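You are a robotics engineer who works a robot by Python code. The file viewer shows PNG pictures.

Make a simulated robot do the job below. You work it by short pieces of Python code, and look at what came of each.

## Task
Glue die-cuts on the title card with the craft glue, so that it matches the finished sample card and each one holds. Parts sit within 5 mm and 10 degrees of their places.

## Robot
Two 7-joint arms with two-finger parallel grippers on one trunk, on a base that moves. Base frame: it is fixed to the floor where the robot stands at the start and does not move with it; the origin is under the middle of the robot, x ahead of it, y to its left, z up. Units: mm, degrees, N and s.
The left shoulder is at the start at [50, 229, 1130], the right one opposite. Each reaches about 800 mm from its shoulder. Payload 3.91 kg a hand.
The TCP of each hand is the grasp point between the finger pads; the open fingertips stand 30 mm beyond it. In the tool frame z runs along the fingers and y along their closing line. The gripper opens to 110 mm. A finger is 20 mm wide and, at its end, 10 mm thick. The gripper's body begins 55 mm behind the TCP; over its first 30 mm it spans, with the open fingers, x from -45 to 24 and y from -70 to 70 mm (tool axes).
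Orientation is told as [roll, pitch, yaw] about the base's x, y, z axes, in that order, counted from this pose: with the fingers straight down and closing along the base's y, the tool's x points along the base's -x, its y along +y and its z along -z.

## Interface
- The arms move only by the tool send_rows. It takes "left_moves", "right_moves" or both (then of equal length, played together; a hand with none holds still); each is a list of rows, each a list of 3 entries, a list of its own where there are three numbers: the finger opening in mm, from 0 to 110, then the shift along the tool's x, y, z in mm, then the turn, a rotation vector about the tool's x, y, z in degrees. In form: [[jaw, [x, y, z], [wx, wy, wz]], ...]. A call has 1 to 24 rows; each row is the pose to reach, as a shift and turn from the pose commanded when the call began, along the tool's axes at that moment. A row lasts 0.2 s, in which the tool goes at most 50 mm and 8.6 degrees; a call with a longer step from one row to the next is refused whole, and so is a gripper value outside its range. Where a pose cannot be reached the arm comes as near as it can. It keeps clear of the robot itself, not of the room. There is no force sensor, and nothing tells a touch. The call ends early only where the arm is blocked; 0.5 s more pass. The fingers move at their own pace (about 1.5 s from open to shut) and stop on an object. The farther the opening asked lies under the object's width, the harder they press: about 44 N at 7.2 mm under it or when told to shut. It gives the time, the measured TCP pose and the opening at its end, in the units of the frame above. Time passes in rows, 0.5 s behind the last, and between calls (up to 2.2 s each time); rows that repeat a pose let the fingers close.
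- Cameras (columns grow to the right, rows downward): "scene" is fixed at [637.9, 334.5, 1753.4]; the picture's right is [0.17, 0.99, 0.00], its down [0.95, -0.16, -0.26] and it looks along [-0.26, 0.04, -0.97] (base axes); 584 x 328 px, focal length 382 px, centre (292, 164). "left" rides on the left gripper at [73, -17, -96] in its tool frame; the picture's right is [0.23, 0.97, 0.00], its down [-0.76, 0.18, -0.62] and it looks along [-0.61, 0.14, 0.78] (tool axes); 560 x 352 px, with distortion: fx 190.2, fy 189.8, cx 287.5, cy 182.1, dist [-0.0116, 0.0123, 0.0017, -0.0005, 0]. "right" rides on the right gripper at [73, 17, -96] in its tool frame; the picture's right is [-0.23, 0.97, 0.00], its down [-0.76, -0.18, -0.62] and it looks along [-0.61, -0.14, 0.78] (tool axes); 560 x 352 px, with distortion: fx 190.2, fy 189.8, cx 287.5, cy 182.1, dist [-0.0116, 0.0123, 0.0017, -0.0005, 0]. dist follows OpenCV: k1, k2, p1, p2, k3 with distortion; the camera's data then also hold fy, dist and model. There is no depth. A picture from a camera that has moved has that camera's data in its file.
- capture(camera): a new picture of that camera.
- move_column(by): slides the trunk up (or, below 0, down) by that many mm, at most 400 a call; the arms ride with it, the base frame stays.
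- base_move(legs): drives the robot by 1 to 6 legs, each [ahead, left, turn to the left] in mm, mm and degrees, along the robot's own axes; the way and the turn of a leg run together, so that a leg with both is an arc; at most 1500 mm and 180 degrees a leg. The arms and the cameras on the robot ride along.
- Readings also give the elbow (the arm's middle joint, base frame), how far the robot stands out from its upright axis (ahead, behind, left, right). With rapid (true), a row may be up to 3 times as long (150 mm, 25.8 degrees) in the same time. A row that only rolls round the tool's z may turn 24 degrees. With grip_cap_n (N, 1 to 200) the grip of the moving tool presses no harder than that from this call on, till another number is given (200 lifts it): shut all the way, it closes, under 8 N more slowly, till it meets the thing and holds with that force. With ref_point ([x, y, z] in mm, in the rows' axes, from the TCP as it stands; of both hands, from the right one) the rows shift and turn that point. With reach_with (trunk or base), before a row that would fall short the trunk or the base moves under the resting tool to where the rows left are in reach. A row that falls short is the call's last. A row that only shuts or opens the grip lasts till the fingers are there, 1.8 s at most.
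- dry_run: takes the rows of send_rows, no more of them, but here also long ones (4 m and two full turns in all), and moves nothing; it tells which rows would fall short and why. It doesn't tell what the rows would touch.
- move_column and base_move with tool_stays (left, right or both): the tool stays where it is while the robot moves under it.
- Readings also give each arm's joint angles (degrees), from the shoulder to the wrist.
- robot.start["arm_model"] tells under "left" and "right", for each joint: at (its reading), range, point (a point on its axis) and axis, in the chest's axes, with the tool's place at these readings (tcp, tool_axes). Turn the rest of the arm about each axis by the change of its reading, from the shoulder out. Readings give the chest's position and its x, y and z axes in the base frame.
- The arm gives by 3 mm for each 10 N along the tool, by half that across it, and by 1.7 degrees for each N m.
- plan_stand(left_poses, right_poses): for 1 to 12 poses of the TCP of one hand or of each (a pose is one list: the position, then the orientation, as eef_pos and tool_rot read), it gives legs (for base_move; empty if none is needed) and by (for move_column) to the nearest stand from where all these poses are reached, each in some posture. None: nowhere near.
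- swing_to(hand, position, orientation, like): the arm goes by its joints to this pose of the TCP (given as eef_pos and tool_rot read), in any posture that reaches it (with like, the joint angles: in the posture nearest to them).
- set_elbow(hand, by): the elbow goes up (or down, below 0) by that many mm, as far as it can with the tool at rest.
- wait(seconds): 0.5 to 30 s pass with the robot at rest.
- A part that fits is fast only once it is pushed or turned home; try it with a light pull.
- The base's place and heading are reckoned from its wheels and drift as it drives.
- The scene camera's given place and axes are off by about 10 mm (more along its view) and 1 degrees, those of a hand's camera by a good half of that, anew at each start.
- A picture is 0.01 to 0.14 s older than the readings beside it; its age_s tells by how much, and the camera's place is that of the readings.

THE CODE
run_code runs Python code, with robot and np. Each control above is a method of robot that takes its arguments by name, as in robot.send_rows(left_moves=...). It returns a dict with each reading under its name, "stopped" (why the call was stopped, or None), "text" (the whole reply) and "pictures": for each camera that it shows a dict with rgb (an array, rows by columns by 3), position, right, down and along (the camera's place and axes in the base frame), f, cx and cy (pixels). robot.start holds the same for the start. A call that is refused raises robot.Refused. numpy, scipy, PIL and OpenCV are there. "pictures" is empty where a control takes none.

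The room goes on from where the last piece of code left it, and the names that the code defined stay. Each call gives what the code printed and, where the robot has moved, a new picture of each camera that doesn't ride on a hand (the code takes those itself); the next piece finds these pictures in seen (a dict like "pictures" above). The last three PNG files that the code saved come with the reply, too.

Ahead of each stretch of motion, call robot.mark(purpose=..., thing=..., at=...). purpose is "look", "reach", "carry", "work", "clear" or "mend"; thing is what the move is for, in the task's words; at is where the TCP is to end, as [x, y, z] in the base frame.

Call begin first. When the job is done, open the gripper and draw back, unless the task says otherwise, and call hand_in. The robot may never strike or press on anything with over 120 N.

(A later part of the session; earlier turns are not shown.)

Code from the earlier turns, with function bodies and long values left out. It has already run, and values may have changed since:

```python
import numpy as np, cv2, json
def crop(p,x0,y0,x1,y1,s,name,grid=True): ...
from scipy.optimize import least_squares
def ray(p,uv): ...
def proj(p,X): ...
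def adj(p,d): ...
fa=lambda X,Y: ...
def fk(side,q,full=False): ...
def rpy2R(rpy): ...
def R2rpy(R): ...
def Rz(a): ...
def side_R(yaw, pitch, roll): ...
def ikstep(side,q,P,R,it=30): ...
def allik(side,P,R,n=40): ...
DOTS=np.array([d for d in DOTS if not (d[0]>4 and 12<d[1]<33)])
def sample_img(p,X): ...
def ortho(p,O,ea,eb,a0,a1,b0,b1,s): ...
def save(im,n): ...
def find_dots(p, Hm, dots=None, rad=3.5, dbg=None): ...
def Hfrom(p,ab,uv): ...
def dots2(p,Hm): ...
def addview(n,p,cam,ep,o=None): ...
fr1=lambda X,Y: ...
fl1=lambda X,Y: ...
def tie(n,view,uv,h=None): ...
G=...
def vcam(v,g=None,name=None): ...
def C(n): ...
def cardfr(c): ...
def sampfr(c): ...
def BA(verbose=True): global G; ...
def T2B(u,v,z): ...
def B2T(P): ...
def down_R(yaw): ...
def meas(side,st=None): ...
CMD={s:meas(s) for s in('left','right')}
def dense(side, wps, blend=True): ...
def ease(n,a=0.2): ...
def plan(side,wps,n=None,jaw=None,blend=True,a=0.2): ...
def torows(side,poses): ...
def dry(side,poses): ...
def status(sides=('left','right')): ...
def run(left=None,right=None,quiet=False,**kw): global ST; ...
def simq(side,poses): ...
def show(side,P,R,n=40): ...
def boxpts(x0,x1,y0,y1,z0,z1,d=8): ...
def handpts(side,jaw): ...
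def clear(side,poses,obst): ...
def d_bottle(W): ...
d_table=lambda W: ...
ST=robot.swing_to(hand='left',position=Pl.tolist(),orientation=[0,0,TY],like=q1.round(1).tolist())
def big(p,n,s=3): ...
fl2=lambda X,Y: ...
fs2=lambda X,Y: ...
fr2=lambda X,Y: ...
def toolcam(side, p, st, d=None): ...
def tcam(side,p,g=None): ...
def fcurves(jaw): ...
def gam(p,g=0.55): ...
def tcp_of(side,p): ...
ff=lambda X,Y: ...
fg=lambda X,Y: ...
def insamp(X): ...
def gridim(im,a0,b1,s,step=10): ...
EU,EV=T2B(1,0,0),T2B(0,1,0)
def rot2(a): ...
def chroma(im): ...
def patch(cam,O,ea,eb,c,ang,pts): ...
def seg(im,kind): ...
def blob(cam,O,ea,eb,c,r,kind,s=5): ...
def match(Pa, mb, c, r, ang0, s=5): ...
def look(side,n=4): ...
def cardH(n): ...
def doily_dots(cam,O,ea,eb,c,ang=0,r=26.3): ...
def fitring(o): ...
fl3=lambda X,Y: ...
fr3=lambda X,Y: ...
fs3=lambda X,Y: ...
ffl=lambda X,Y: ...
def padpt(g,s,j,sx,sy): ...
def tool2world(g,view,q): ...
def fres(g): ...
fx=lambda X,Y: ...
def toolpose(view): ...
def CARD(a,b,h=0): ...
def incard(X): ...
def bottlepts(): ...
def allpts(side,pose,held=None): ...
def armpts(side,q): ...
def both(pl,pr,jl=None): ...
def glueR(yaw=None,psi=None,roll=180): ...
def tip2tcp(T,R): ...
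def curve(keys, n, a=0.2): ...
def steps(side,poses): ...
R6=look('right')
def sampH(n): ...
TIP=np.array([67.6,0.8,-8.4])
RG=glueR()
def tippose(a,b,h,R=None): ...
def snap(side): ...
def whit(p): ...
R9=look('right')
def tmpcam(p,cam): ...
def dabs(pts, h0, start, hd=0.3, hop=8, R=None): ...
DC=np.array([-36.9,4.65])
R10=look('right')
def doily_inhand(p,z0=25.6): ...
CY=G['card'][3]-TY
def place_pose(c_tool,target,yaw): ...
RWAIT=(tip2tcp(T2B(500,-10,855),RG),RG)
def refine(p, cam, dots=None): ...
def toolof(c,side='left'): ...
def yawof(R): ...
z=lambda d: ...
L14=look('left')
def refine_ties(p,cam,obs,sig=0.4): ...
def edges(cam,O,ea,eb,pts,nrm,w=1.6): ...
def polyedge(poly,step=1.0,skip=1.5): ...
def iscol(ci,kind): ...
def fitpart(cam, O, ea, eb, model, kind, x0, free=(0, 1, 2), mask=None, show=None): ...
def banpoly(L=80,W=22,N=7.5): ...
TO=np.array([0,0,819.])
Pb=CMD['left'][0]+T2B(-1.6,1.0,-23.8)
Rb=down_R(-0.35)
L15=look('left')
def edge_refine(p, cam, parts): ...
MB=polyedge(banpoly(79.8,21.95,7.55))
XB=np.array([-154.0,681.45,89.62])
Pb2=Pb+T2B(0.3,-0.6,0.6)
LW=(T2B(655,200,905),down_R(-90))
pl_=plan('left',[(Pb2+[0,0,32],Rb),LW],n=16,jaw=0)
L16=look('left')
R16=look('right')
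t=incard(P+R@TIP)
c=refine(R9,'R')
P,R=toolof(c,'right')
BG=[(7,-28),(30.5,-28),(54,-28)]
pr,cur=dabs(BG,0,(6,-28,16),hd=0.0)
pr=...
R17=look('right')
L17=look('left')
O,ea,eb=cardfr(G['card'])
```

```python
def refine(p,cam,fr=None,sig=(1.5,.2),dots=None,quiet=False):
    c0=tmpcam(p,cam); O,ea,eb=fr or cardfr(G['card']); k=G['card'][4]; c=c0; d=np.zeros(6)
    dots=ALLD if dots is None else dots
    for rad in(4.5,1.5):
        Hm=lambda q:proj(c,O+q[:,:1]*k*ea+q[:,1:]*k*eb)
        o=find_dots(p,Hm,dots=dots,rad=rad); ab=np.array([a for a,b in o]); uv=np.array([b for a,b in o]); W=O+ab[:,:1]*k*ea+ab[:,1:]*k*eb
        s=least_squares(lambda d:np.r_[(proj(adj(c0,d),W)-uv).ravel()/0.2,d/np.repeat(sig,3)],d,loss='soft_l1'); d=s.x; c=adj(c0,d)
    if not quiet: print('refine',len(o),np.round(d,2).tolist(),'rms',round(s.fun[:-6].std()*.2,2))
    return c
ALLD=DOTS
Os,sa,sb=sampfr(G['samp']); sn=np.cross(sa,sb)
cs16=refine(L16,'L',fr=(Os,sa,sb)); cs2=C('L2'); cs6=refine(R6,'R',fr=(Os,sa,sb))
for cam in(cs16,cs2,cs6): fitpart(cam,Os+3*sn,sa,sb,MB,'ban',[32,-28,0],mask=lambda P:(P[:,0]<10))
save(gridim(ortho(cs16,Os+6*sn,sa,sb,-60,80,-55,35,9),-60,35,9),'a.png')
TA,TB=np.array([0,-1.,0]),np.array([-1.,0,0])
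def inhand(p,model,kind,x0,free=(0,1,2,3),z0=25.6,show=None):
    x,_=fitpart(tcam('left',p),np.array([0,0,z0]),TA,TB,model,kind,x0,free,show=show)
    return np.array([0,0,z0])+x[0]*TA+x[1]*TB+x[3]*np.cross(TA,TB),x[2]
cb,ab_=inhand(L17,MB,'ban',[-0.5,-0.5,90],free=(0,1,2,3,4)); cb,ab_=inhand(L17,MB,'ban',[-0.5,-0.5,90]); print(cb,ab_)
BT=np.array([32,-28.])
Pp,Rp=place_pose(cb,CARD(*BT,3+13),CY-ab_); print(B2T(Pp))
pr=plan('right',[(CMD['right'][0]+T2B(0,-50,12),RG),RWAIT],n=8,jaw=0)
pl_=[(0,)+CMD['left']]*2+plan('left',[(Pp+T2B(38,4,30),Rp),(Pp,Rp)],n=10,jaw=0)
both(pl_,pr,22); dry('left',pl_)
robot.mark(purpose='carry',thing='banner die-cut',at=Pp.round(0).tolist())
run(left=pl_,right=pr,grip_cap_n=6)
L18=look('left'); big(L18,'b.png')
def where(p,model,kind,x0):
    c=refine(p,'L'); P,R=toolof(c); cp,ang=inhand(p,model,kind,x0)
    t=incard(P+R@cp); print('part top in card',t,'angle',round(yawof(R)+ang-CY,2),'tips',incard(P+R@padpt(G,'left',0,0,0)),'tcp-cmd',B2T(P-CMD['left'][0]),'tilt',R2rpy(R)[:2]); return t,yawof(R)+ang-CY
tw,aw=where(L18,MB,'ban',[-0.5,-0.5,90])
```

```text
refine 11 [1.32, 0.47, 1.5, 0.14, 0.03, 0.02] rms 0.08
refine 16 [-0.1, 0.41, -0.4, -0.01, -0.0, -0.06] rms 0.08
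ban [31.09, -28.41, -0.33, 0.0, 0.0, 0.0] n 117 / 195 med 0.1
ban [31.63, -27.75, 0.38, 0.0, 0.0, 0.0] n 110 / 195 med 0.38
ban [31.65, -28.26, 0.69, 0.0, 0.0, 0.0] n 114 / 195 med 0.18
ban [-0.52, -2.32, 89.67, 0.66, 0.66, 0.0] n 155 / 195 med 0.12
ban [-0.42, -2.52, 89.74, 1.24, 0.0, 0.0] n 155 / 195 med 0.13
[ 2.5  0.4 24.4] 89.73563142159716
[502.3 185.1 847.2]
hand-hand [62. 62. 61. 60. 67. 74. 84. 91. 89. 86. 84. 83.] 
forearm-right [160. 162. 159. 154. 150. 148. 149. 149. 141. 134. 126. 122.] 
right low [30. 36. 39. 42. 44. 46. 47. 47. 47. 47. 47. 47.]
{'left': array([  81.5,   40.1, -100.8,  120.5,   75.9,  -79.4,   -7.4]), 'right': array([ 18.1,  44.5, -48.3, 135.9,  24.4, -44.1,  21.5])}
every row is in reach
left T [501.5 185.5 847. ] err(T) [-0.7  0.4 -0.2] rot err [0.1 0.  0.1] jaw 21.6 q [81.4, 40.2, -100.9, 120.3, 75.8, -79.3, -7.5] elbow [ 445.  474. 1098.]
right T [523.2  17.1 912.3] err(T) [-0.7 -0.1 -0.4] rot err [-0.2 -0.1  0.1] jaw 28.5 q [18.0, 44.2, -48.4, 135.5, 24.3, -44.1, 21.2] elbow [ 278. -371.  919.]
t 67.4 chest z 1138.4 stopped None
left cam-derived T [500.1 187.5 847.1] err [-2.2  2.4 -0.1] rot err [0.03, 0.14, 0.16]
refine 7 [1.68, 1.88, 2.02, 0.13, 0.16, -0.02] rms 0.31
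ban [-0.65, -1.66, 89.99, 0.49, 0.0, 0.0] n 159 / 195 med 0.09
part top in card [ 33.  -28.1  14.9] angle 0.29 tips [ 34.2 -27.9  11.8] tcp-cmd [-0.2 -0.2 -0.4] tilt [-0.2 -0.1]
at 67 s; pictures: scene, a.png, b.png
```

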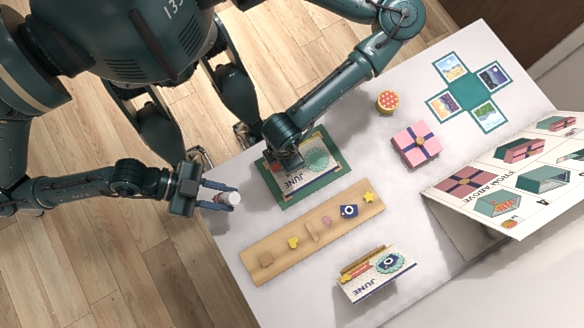

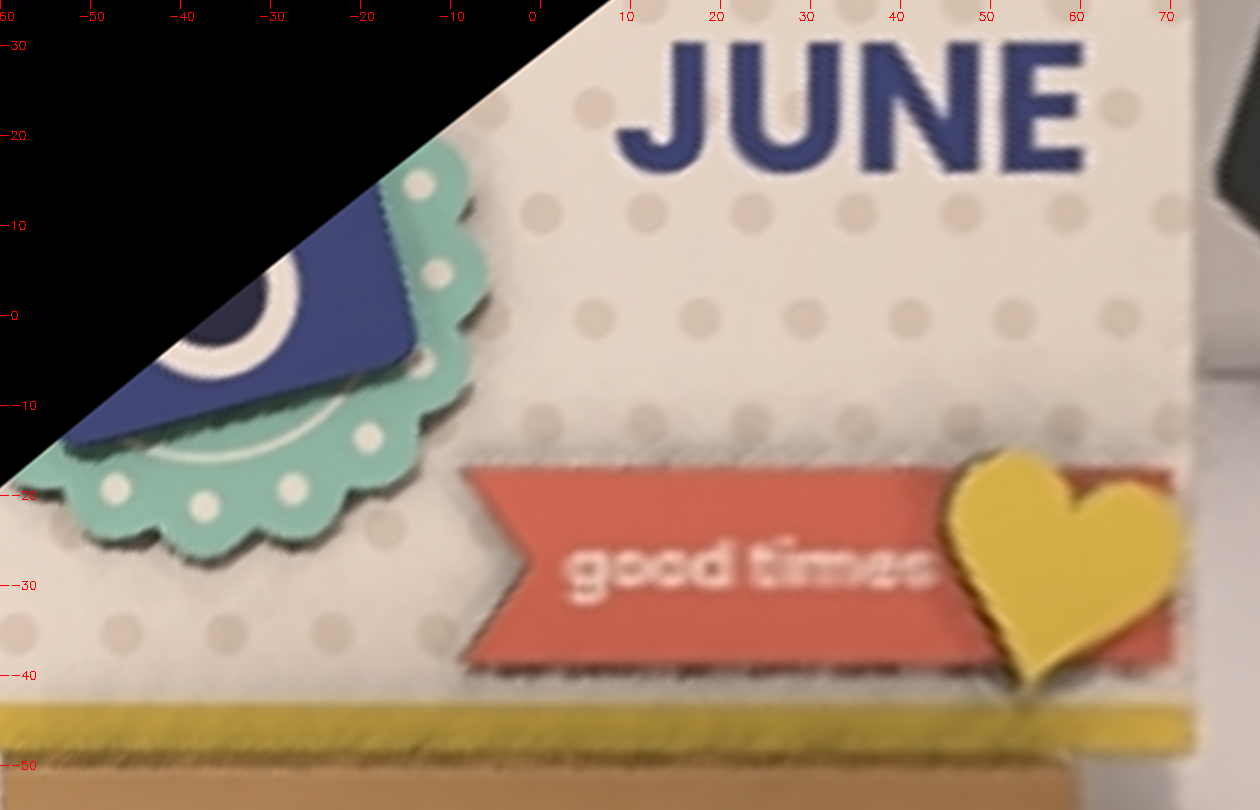

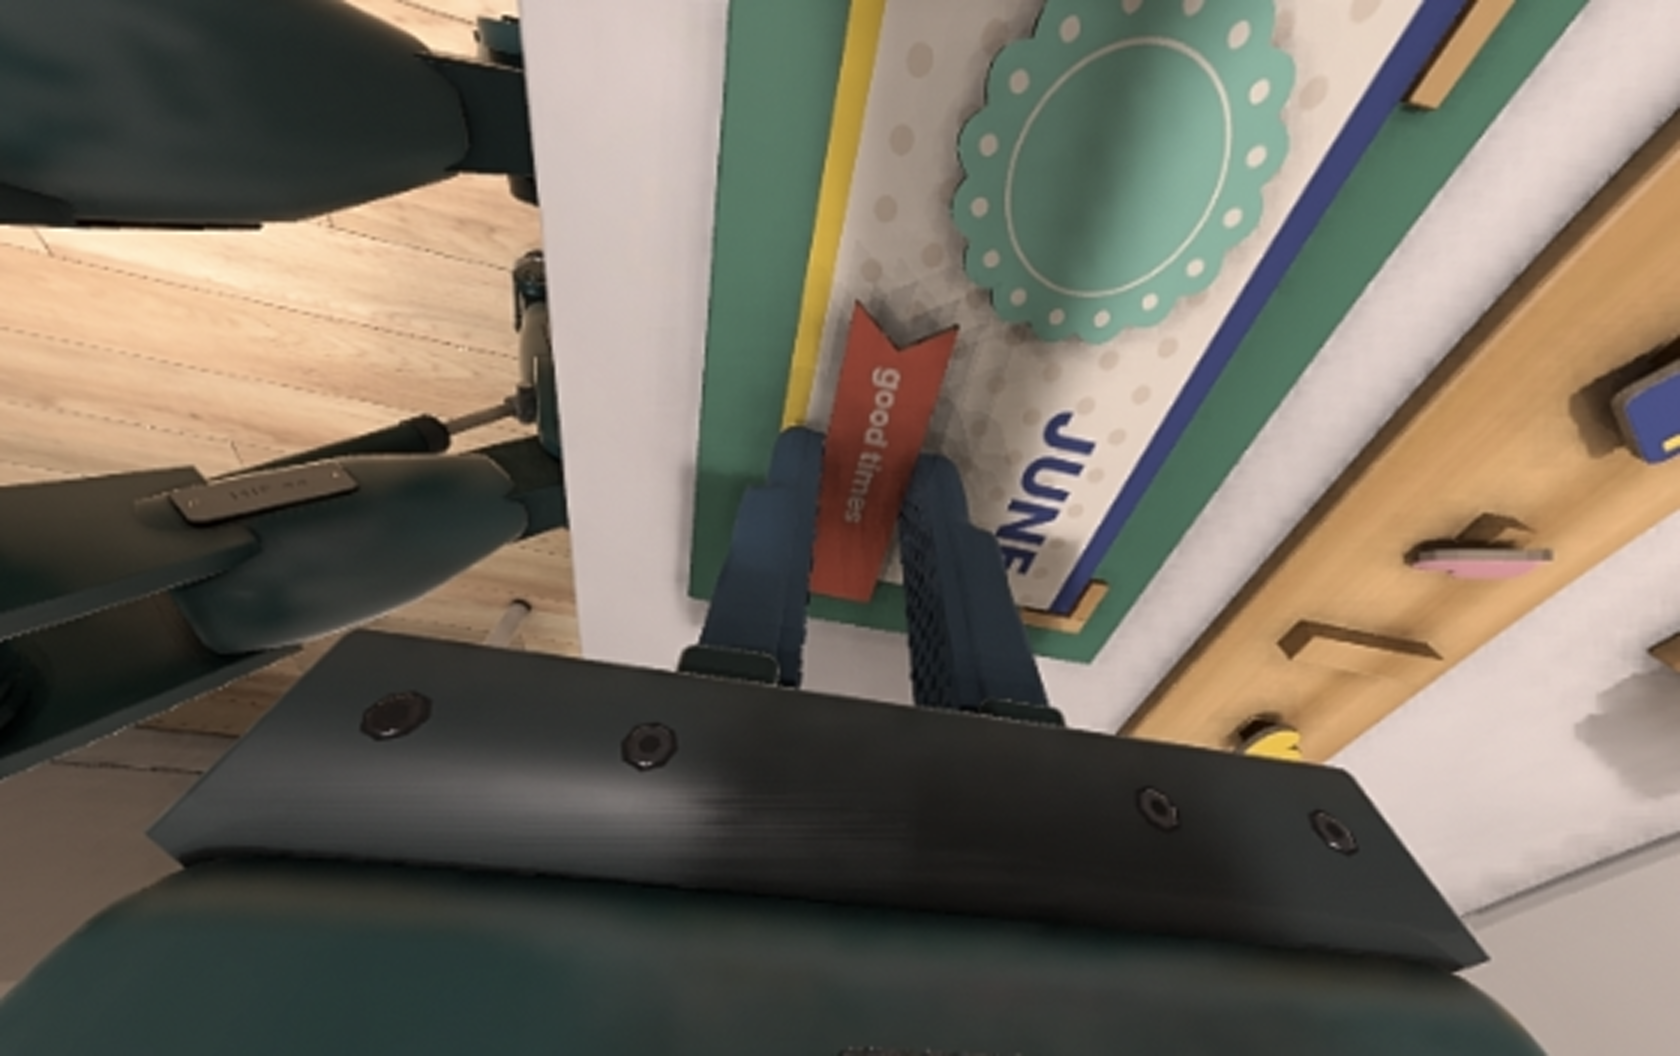

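```python
O,ea,eb=cardfr(G['card'])
c=refine(L18,'L'); print('doily',fitring(doily_dots(c,O+[0,0,3],ea,eb,DC)))
DOI=np.array([-37.3,5.6])
def refine2(p,cam='L',sig=(1.5,.15)):
    c0=tmpcam(p,cam); c=refine(p,cam,quiet=True); O,ea,eb=cardfr(G['card']); k=G['card'][4]
    o=find_dots(p,lambda q:proj(c,O+q[:,:1]*k*ea+q[:,1:]*k*eb),rad=2); W=[CARD(*a) for a,b in o]; uv=[b for a,b in o]
    dd=doily_dots(c,O+[0,0,3],ea,eb,DOI)
    for kk,(q,u) in dd.items(): W.append(CARD(*(DOI+rot2(22.5*kk+0.1)@[0,26.25]),3)); uv.append(u)
    s=least_squares(lambda d:np.r_[(proj(adj(c0,d),W)-uv).ravel()/0.25,d/np.repeat(sig,3)],np.zeros(6),loss='cauchy')
    print('refine2',len(o),len(dd),np.round(s.x,2).tolist(),'med',round(float(np.median(abs(s.fun[:-6])))*.25,2)); return adj(c0,s.x)
def where(p,model,kind,x0):
    c=refine2(p); P,R=toolof(c); cp,ang=inhand(p,model,kind,x0)
    t=incard(P+R@cp); tp=incard(P+R@padpt(G,'left',0,0,0)); print('part top in card',t,'angle',round(yawof(R)+ang-CY,2),'tips',tp,'tcp-cmd',B2T(P-CMD['left'][0]),'tilt',R2rpy(R)[:2]); return t,yawof(R)+ang-CY,tp
tw,aw,tp=where(L18,MB,'ban',[-0.5,-1.5,90])
BT=np.array([31.6,-28.2]); assert np.linalg.norm(tw[:2]-BT)<3 and 10<tp[2]<14
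Pm=CMD['left'][0]+(BT[0]-tw[0])*ea+(BT[1]-tw[1])*eb; dz=tp[2]-0.3
robot.mark(purpose='carry',thing='banner die-cut',at=(Pm-[0,0,dz]).round(0).tolist())
run(left=[(0,Pm-[0,0,dz*f],Rp) for f in(.25,.6,.85,1,1)])
L19=look('left'); tw,aw,tp=where(L19,MB,'ban',[-0.5,-1.5,90]); R19=look('right')
crop(gam(R19,.7),335,0,450,95,10,'b.png'); crop(gam(L19,.8),220,60,400,220,6,'a.png')
```

```text
refine 7 [1.68, 1.88, 2.02, 0.13, 0.16, -0.02] rms 0.31
doily (array([-37.3,   5.8,   0.1,  26.2]), np.float64(0.2248268114421806), 16)
refine2 7 16 [1.32, 2.14, 2.17, 0.02, 0.1, -0.08] med 0.1
ban [-0.65, -1.67, 90.01, 0.52, 0.0, 0.0] n 159 / 195 med 0.09
part top in card [ 33.1 -28.2  14.8] angle 0.31 tips [ 34.3 -28.1  11.7] tcp-cmd [-0.4 -0.3 -0.5] tilt [-0.1  0.1]
left T [502.2 186.8 837.5] err(T) [-0.   0.2  1.7] rot err [0.1 0.1 0.2] jaw 21.6 q [80.2, 40.2, -101.6, 119.8, 74.4, -78.5, -7.6] elbow [ 444.  475. 1094.]
t 68.5 chest z 1138.5 stopped None
left cam-derived T [499.3 187.  837.3] err [-3.   0.4  1.6] rot err [0.09, 0.05, 0.01]
refine2 6 16 [1.52, 0.48, 1.67, -0.04, -0.04, 0.07] med 0.11
ban [-0.26, -2.84, 89.73, 2.42, 0.0, 0.0] n 143 / 195 med 0.11
part top in card [ 30.6 -29.3   6.2] angle 0.08 tips [ 32.9 -28.8   1.3] tcp-cmd [-1.1 -0.5  0.5] tilt [-0.   0.1]
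right cam-derived T [524.8  18.2 913.8] err [1.  1.  1.1] rot err [-0.16, -0.28, 0.04]
at 69 s; pictures: scene, b.png, a.png
```

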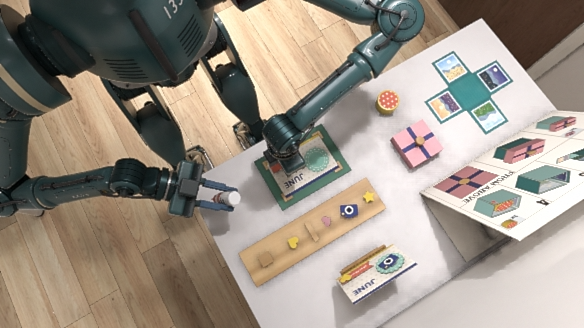

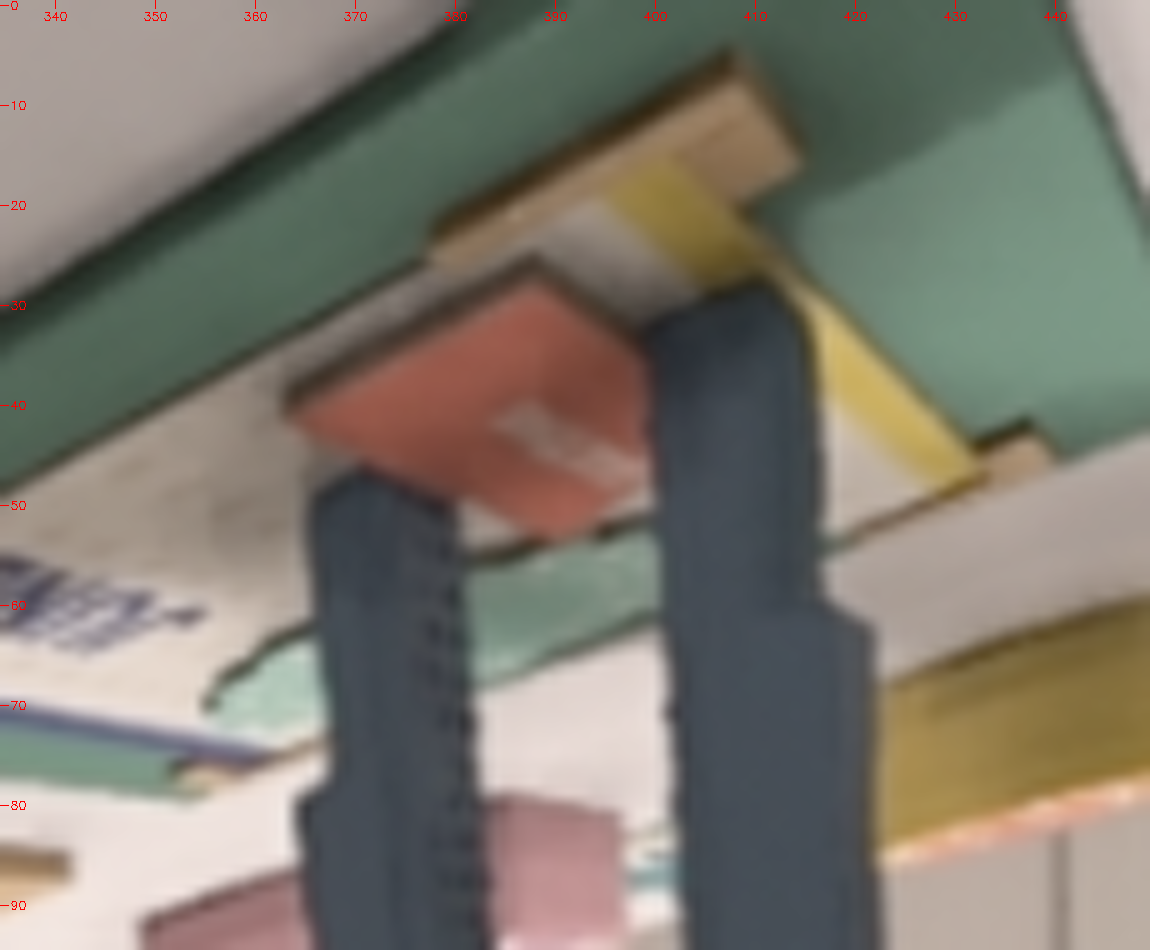

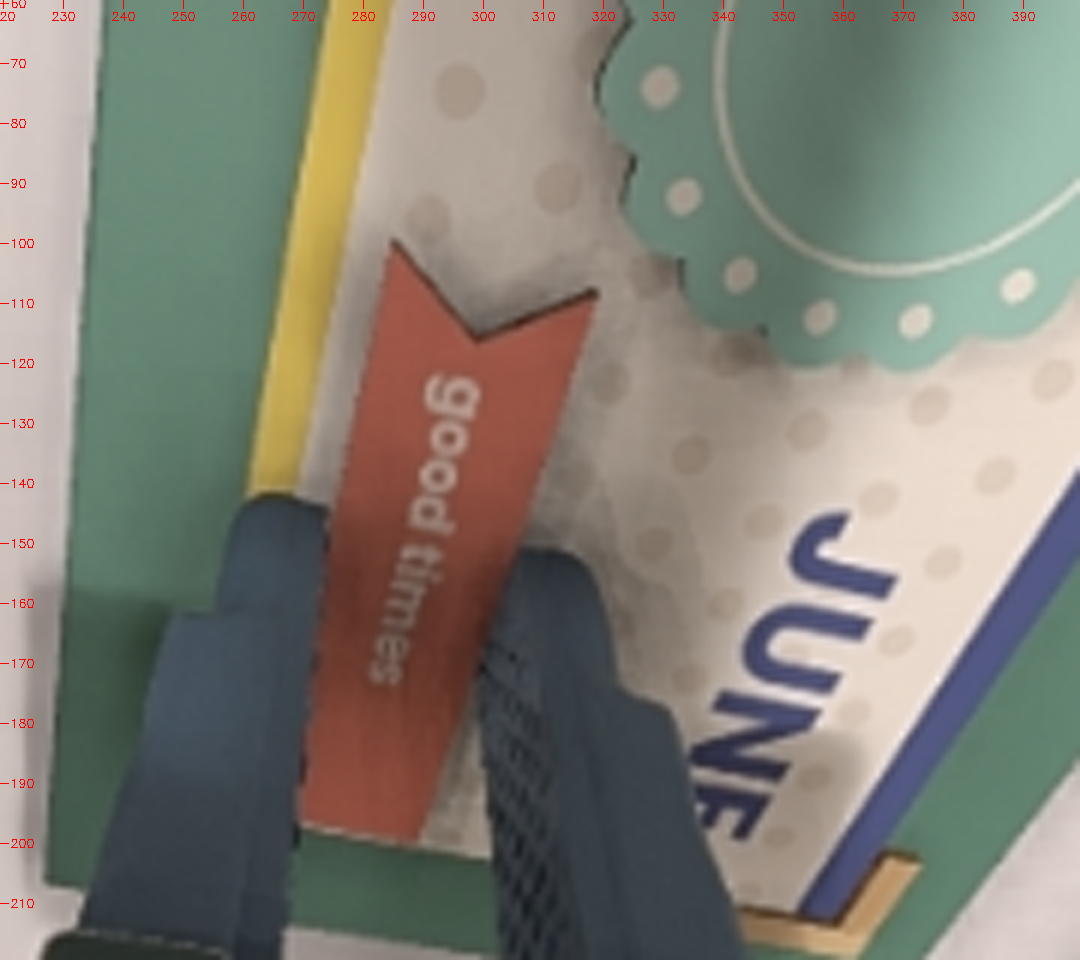

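```python
P0=CMD['left'][0].copy(); z=lambda d:P0+[0,0,d]
robot.mark(purpose='work',thing='banner die-cut',at=z(-0.3).round(0).tolist())
rows=[(34,z(0),Rp),(34,z(0.3),Rp),(34,z(5),Rp),(34,z(10),Rp),(34,z(11),Rp),(2,z(11),Rp),(2,z(8),Rp),(2,z(5),Rp),(2,z(2),Rp),(2,z(-0.2),Rp)]+[(2,z(-0.2),Rp)]*14
run(left=rows,grip_cap_n=20)
L20=look('left'); R20=look('right')
c=refine2(L20); P,R=toolof(c); print('tips',incard(P+R@padpt(G,'left',0,0,0)),'tcp-cmd',B2T(P-CMD['left'][0]))
fitpart(c,O+[0,0,3],ea,eb,MB,'ban',[31.6,-28.5,0],mask=lambda P:P[:,0]<-12)
crop(gam(R20,.7),335,0,450,95,10,'b.png'); crop(gam(L20,.8),220,60,400,220,6,'a.png')
```

```text
left T [502.  185.9 841.4] err(T) [-0.3 -0.7  5.8] rot err [ 0.  -0.1  0.1] jaw 0.0 q [80.3, 40.2, -101.1, 119.8, 74.7, -78.8, -7.8] elbow [ 444.  476. 1091.]
t 75.0 chest z 1138.8 stopped None
left cam-derived T [499.7 187.8 838.6] err [-2.6  1.2  3. ] rot err [-0.04, -0.07, 0.02]
right cam-derived T [524.5  18.  913.9] err [0.6 0.8 1.1] rot err [-0.15, -0.29, 0.03]
refine2 9 16 [1.12, 2.4, 0.73, -0.01, 0.03, 0.03] med 0.1
tips [ 33.3 -28.7   4.4] tcp-cmd [-1.  -0.8  3.9]
ban [31.24, -28.64, 0.71, 0.0, 0.0, 0.0] n 75 / 195 med 0.15
at 75 s; pictures: scene, b.png, a.png
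```

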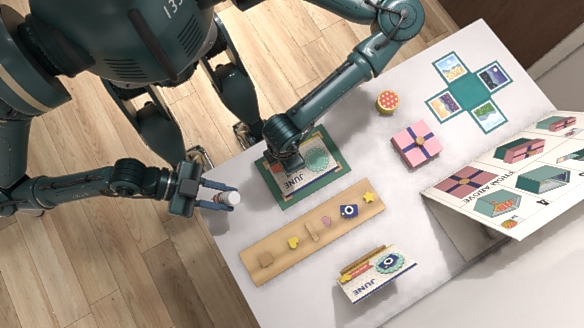

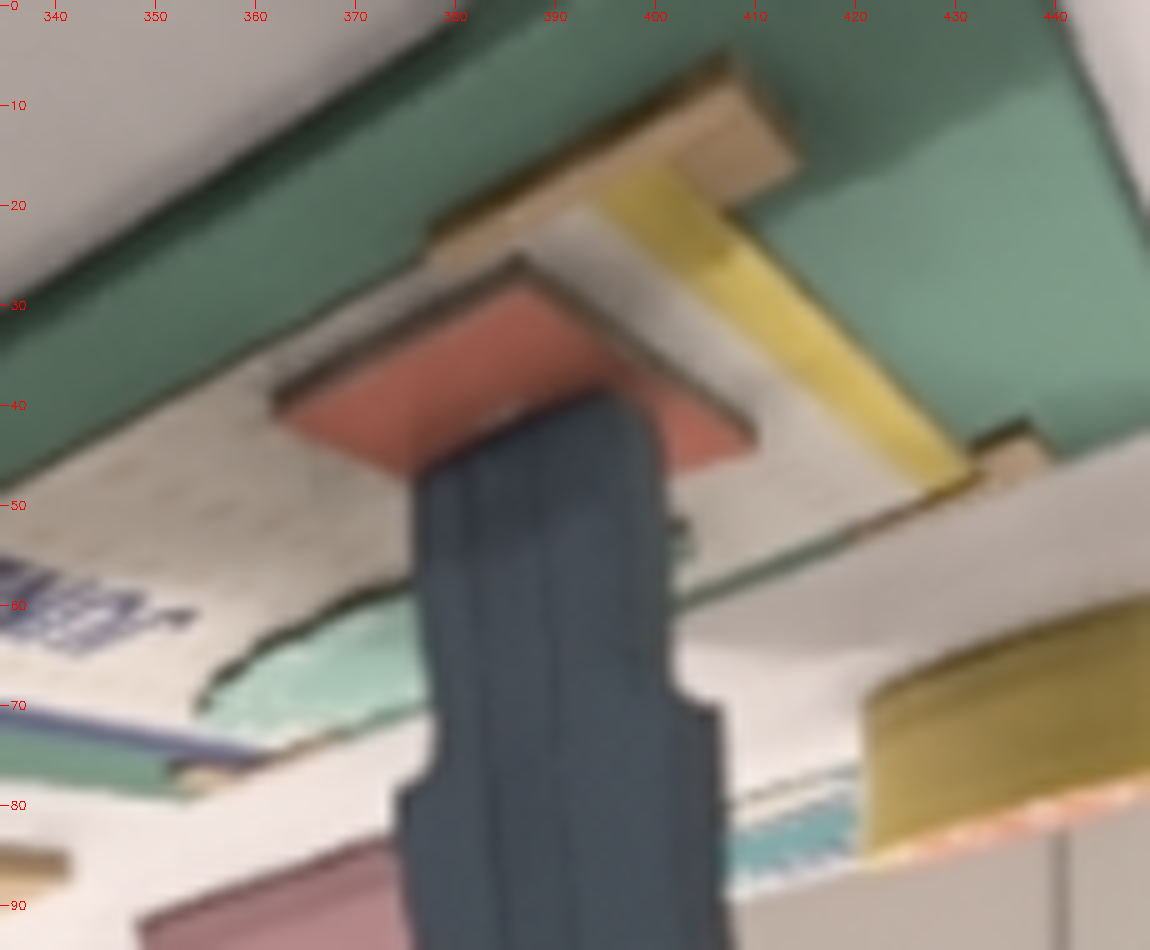

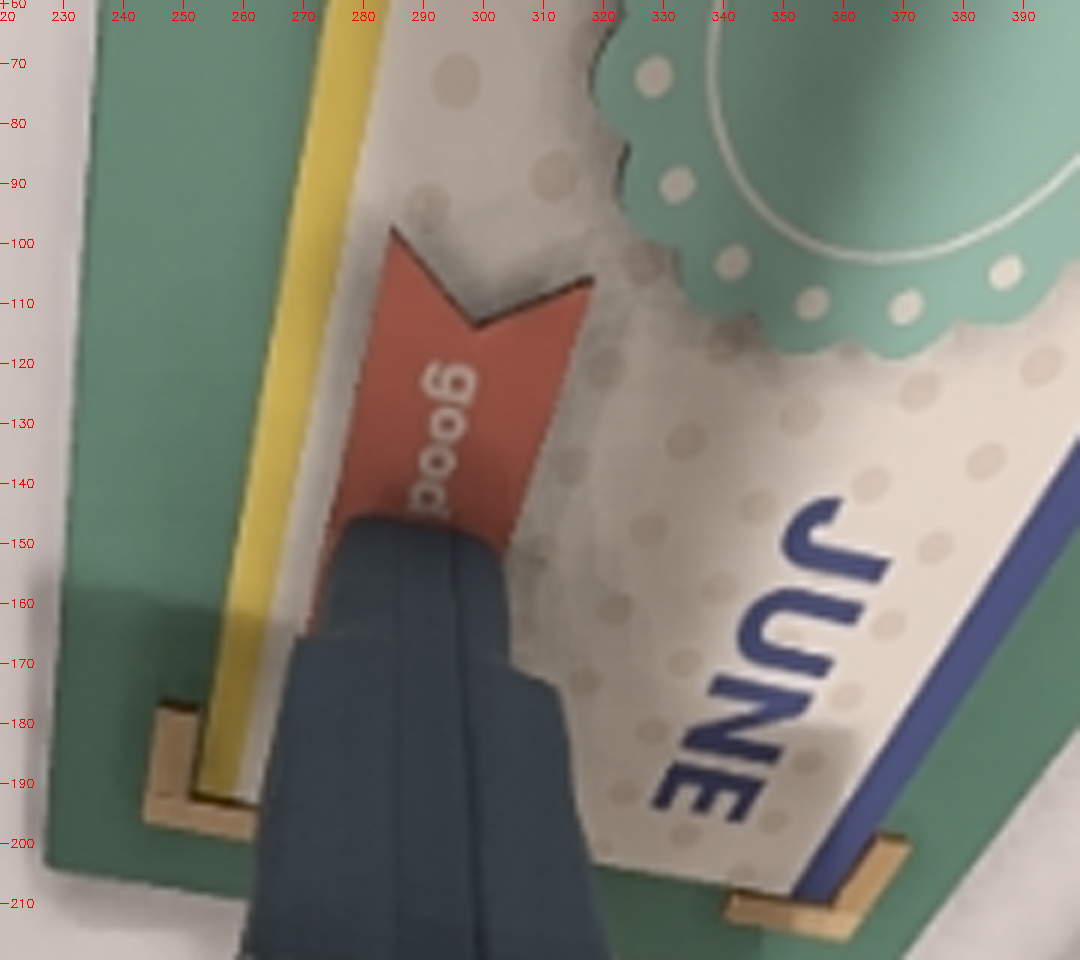

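```python
c15=edge_refine(L15,'L',[(TO,-EV,EU,MB,'ban',XB)]); c14=edge_refine(L14,'L',[(TO,-EV,EU,MB,'ban',XB)])
def rotortho(cam,O,ea,eb,c,ang,r,s):
    a=rot2(ang)@[1,0]; b=rot2(ang)@[0,1]
    return gridim(ortho(cam,O+c[0]*ea+c[1]*eb,a[0]*ea+a[1]*eb,b[0]*ea+b[1]*eb,-r,r,-r,r,s),-r,r,s,5)
save(np.hstack([rotortho(c14,TO,-EV,EU,(-255.7,683.8),-27,27,14),rotortho(C('L2'),Os+6*sn,sa,sb,(-36.5,2.7),15.5,27,14)]),'a.png')
save(np.hstack([rotortho(c15,TO,-EV,EU,(-103.5,678.5),44,18,20),rotortho(cs16,Os+6*sn,sa,sb,(58,-27.5),-15,18,20)]),'b.png')
```

```text
edge refine [0.91, 0.12, 0.57, 0.05, -0.02, 0.04] 195 0.08
edge refine [1.09, -0.12, 1.16, -0.03, -0.02, -0.05] 195 0.07
at 75 s; pictures: a.png, b.png
```

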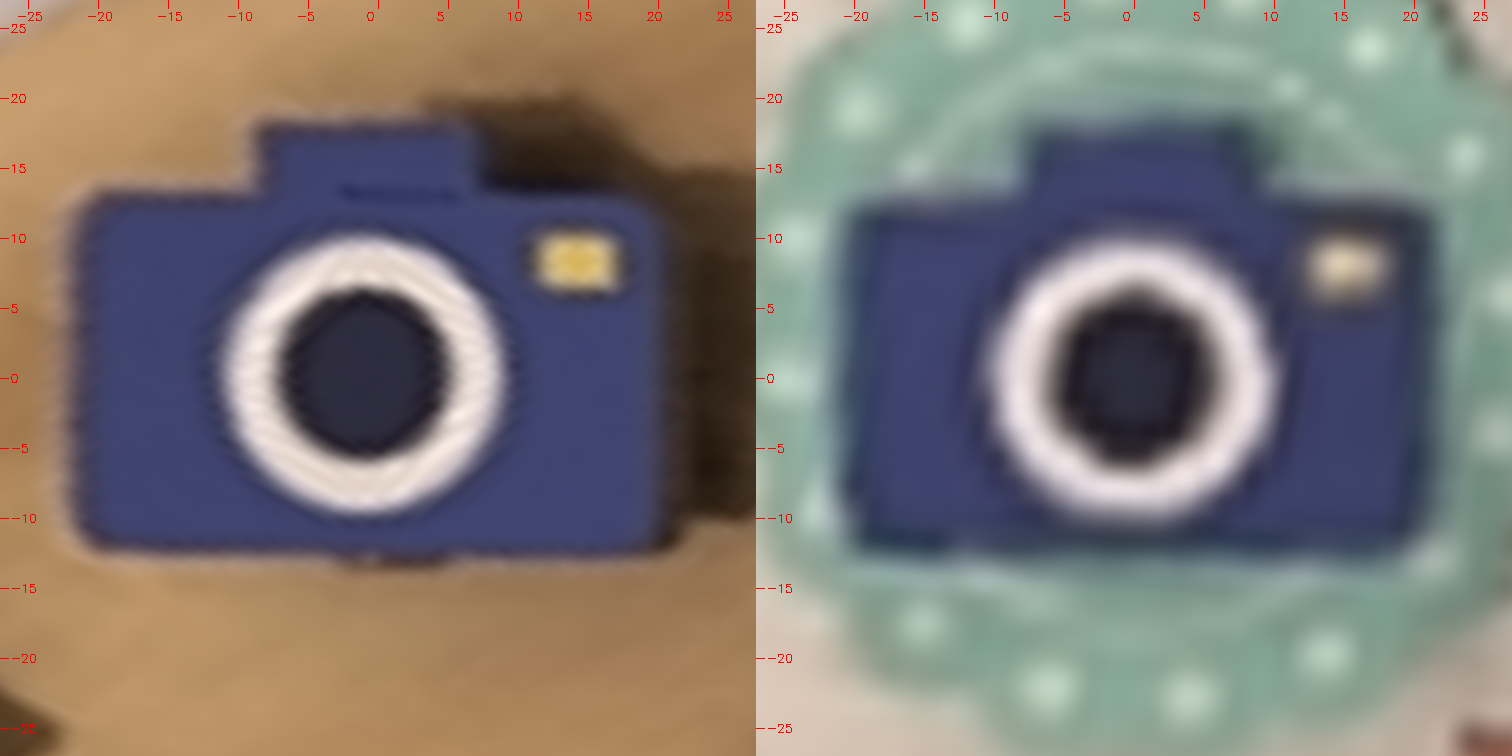

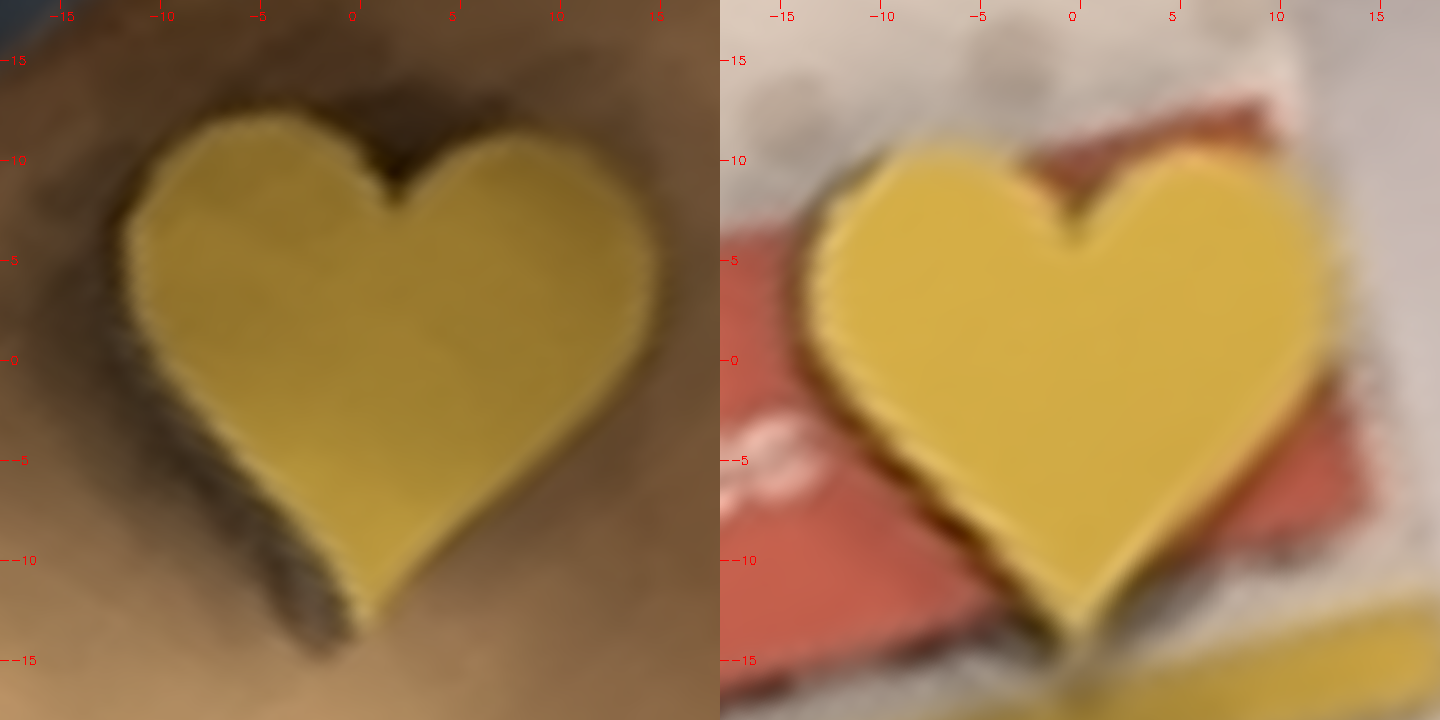

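```python
MC=polyedge([(-21,-13),(21,-13),(21,13),(8,13),(8,18),(-8,18),(-8,13),(-21,13)],skip=2.2)
def heartmodel(sx,sy):
    t=np.linspace(0,2*np.pi,2000); P=np.c_[-16*np.sin(t)**3*sx,(13*np.cos(t)-5*np.cos(2*t)-2*np.cos(3*t)-np.cos(4*t))*sy]
    s=np.r_[0,np.cumsum(np.linalg.norm(np.diff(P,axis=0),axis=1))]; i=np.searchsorted(s,np.arange(0.5,s[-1]-.5,0.7)); T=P[np.minimum(i+1,1999)]-P[i-1]; T/=np.linalg.norm(T,axis=1,keepdims=True)
    ok=abs(P[i,0])>1.2; return P[i][ok],np.c_[T[:,1],-T[:,0]][ok]
import io,contextlib
best=[]
for sx in(.79,.81,.83):
  for sy in(.83,.86,.89,.92):
    M=heartmodel(sx,sy)
    with contextlib.redirect_stdout(io.StringIO()): x_,off=fitpart(c14,TO,-EV,EU,M,'heart',[-103.5,680,41]); x2,off2=fitpart(c15,TO,-EV,EU,M,'heart',[-103.5,680,41])
    best.append((np.nanmean(abs(off))+np.nanmean(abs(off2)),sx,sy))
print(sorted(best)[:3]); MH=heartmodel(*min(best)[1:])
print('tray'); 
for cam in(C('L3'),C('L4'),c14,c15): XH,_=fitpart(cam,TO,-EV,EU,MH,'heart',[-103.5,680,41],show='a.png')
for cam in(C('L2'),C('L3'),c14,c15): XC,_=fitpart(cam,TO,-EV,EU,MC,'cam',[-255.7,683.8,-27])
print('sample')
for cam in(cs16,cs2,cs6): fitpart(cam,Os+6*sn,sa,sb,MH,'heart',[58,-26.5,-15],show='b.png' if cam is cs16 else None)
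for cam in(cs2,cs6,C('L3')): fitpart(cam,Os+6*sn,sa,sb,MC,'cam',[-36.5,2.7,15.5])
YC=-27
Ph=T2B(683.8,255.7,819+28.3+22)
mv=plan('left',[(CMD['left'][0]+[0,0,24],Rp),(T2B(590,220,888),down_R(-58)),(Ph,down_R(YC))],n=13,jaw=52)
for i in range(3): mv[i]=(2,)+mv[i][1:]
both(mv,[(0,)+CMD['right']],52)
robot.mark(purpose='reach',thing='camera die-cut',at=Ph.round(0).tolist())
run(left=mv)
L21=look('left'); big(L21,'c.png')
```

```text
[(np.float64(0.20725810396072686), 0.83, 0.89), (np.float64(0.29651016561809246), 0.83, 0.92), (np.float64(0.29927041392721654), 0.81, 0.92)]
tray
heart [-103.19, 680.18, 39.54, 0.0, 0.0, 0.0] n 107 / 107 med 0.15
heart [-103.32, 680.13, 38.85, 0.0, 0.0, 0.0] n 107 / 107 med 0.15
heart [-103.35, 680.09, 39.74, 0.0, 0.0, 0.0] n 107 / 107 med 0.08
heart [-103.36, 680.1, 39.66, 0.0, 0.0, 0.0] n 107 / 107 med 0.08
cam [-255.84, 684.08, -27.4, 0.0, 0.0, 0.0] n 110 / 114 med 0.1
cam [-256.13, 684.68, -27.6, 0.0, 0.0, 0.0] n 113 / 114 med 0.09
cam [-256.39, 684.38, -27.69, 0.0, 0.0, 0.0] n 114 / 114 med 0.06
cam [-256.44, 684.51, -27.75, 0.0, 0.0, 0.0] n 114 / 114 med 0.07
sample
heart [57.83, -27.47, -14.75, 0.0, 0.0, 0.0] n 107 / 107 med 0.09
heart [57.64, -27.32, -13.69, 0.0, 0.0, 0.0] n 105 / 107 med 0.11
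heart [57.72, -27.42, -14.78, 0.0, 0.0, 0.0] n 107 / 107 med 0.07
cam [-36.3, 2.79, 15.26, 0.0, 0.0, 0.0] n 114 / 114 med 0.17
cam [-36.02, 0.87, 14.36, 0.0, 0.0, 0.0] n 108 / 114 med 0.19
cam [-36.32, 0.88, 9.44, 0.0, 0.0, 0.0] n 85 / 114 med 0.53
hand-hand [ 84.  87.  91.  96. 104. 106. 108. 113. 123. 137. 154. 167. 173.] 
forearm-right [127. 135. 142. 150. 160. 171. 180. 189. 198. 207. 217. 225. 230.] 
right low [47. 47. 47. 47. 47. 47. 47. 47. 47. 47. 47. 47. 47.]
{'left': array([ 83. ,  35. , -93.7,  79.3,  85.8, -81.4,  18. ]), 'right': array([ 18. ,  44.4, -48.3, 135.5,  24.5, -43.9,  21.3])}
left T [686.  256.2 869.4] err(T) [2.2 0.5 0.1] rot err [ 0.1  0.1 -0. ] jaw 52.2 q [83.2, 35.0, -93.9, 79.2, 85.9, -81.5, 18.0] elbow [ 462.  451. 1105.]
t 78.1 chest z 1137.7 stopped None
left cam-derived T [683.9 253.9 868.2] err [ 0.1 -1.8 -1.1] rot err [0.08, 0.12, -0.06]
at 78 s; pictures: scene, a.png, b.png, c.png
```

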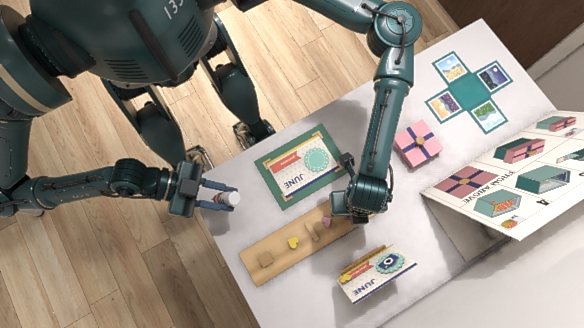

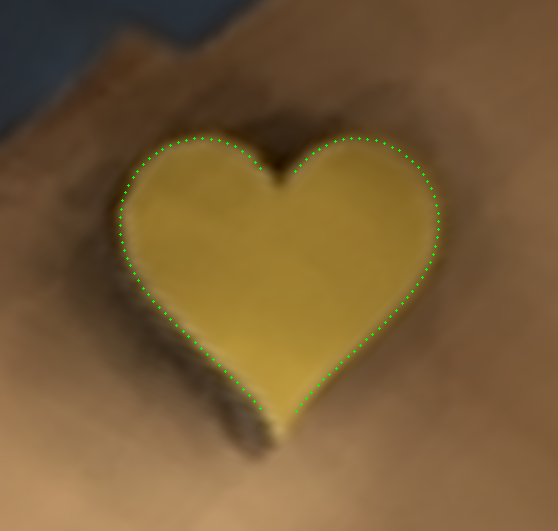

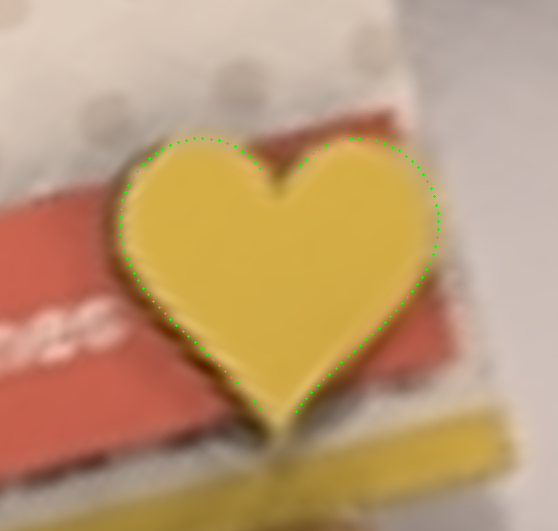

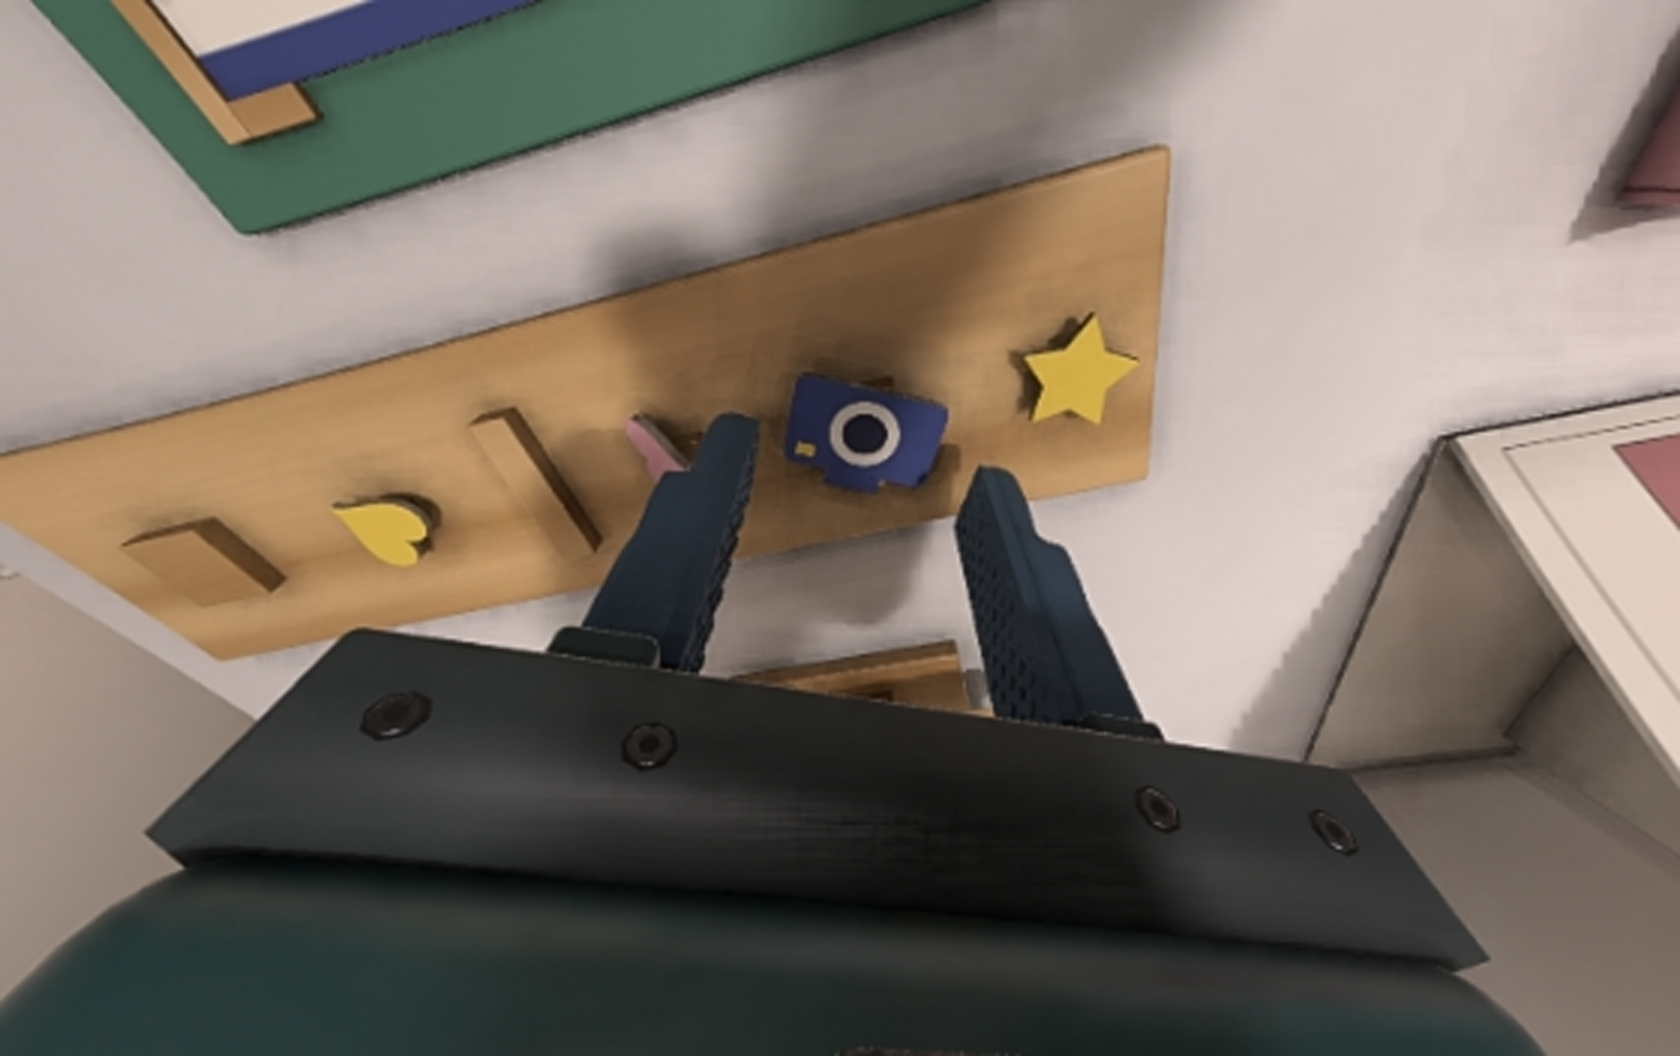

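```python
XC=np.array([-256.2,684.4,-27.6]); XH=np.array([-103.3,680.1,39.6])
parts=[(TO,-EV,EU,MC,'cam',XC),(TO,-EV,EU,MH,'heart',XH)]
def tipsat(p,parts):
    c=edge_refine(p,'L',parts); P,R=toolof(c); t=B2T(P+R@padpt(G,'left',0,0,0)); print('tips',t,'tcp-cmd',B2T(P-CMD['left'][0]),'rpy',R2rpy(R)[:2],round(yawof(R),1)); return t
t=tipsat(L21,parts)
goal=np.array([684.4+0.6*np.cos(np.radians(-27.6)),256.2+0.6*np.sin(np.radians(-27.6)),816.9]); assert np.linalg.norm((goal-t)[:2])<4 and 20<t[2]-goal[2]<27
Pc=CMD['left'][0]+T2B(*(goal-t)); Rc=down_R(-27.6)
robot.mark(purpose='reach',thing='camera die-cut',at=Pc.round(0).tolist())
run(left=plan('left',[(Pc,Rc)],n=5,jaw=52))
L22=look('left'); t=tipsat(L22,parts); print(goal-t); big(L22,'a.png')
```

```text
edge refine [1.12, 1.02, 1.92, 0.0, 0.06, 0.02] 175 0.08
tips [685.9 255.4 839.2] tcp-cmd [ 2.3 -1.3 -2. ] rpy [0.  0.1] -27.1
left T [682.6 256.6 846.4] err(T) [-0.2  0.4 -0.6] rot err [ 0.1  0.1 -0. ] jaw 52.2 q [80.9, 34.7, -94.4, 78.7, 84.4, -79.3, 17.5] elbow [ 460.  450. 1094.]
t 79.3 chest z 1137.7 stopped None
left cam-derived T [681.4 255.5 845.4] err [-1.4 -0.8 -1.6] rot err [0.21, 0.04, -0.14]
edge refine [-0.45, 1.72, 1.79, -0.09, -0.13, 0.03] 172 0.11
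tips [683.4 255.8 816.8] tcp-cmd [ 0.8 -1.5 -2.1] rpy [0.3 0.2] -27.6
[1.5 0.1 0.1]
at 79 s; pictures: scene, a.png
```

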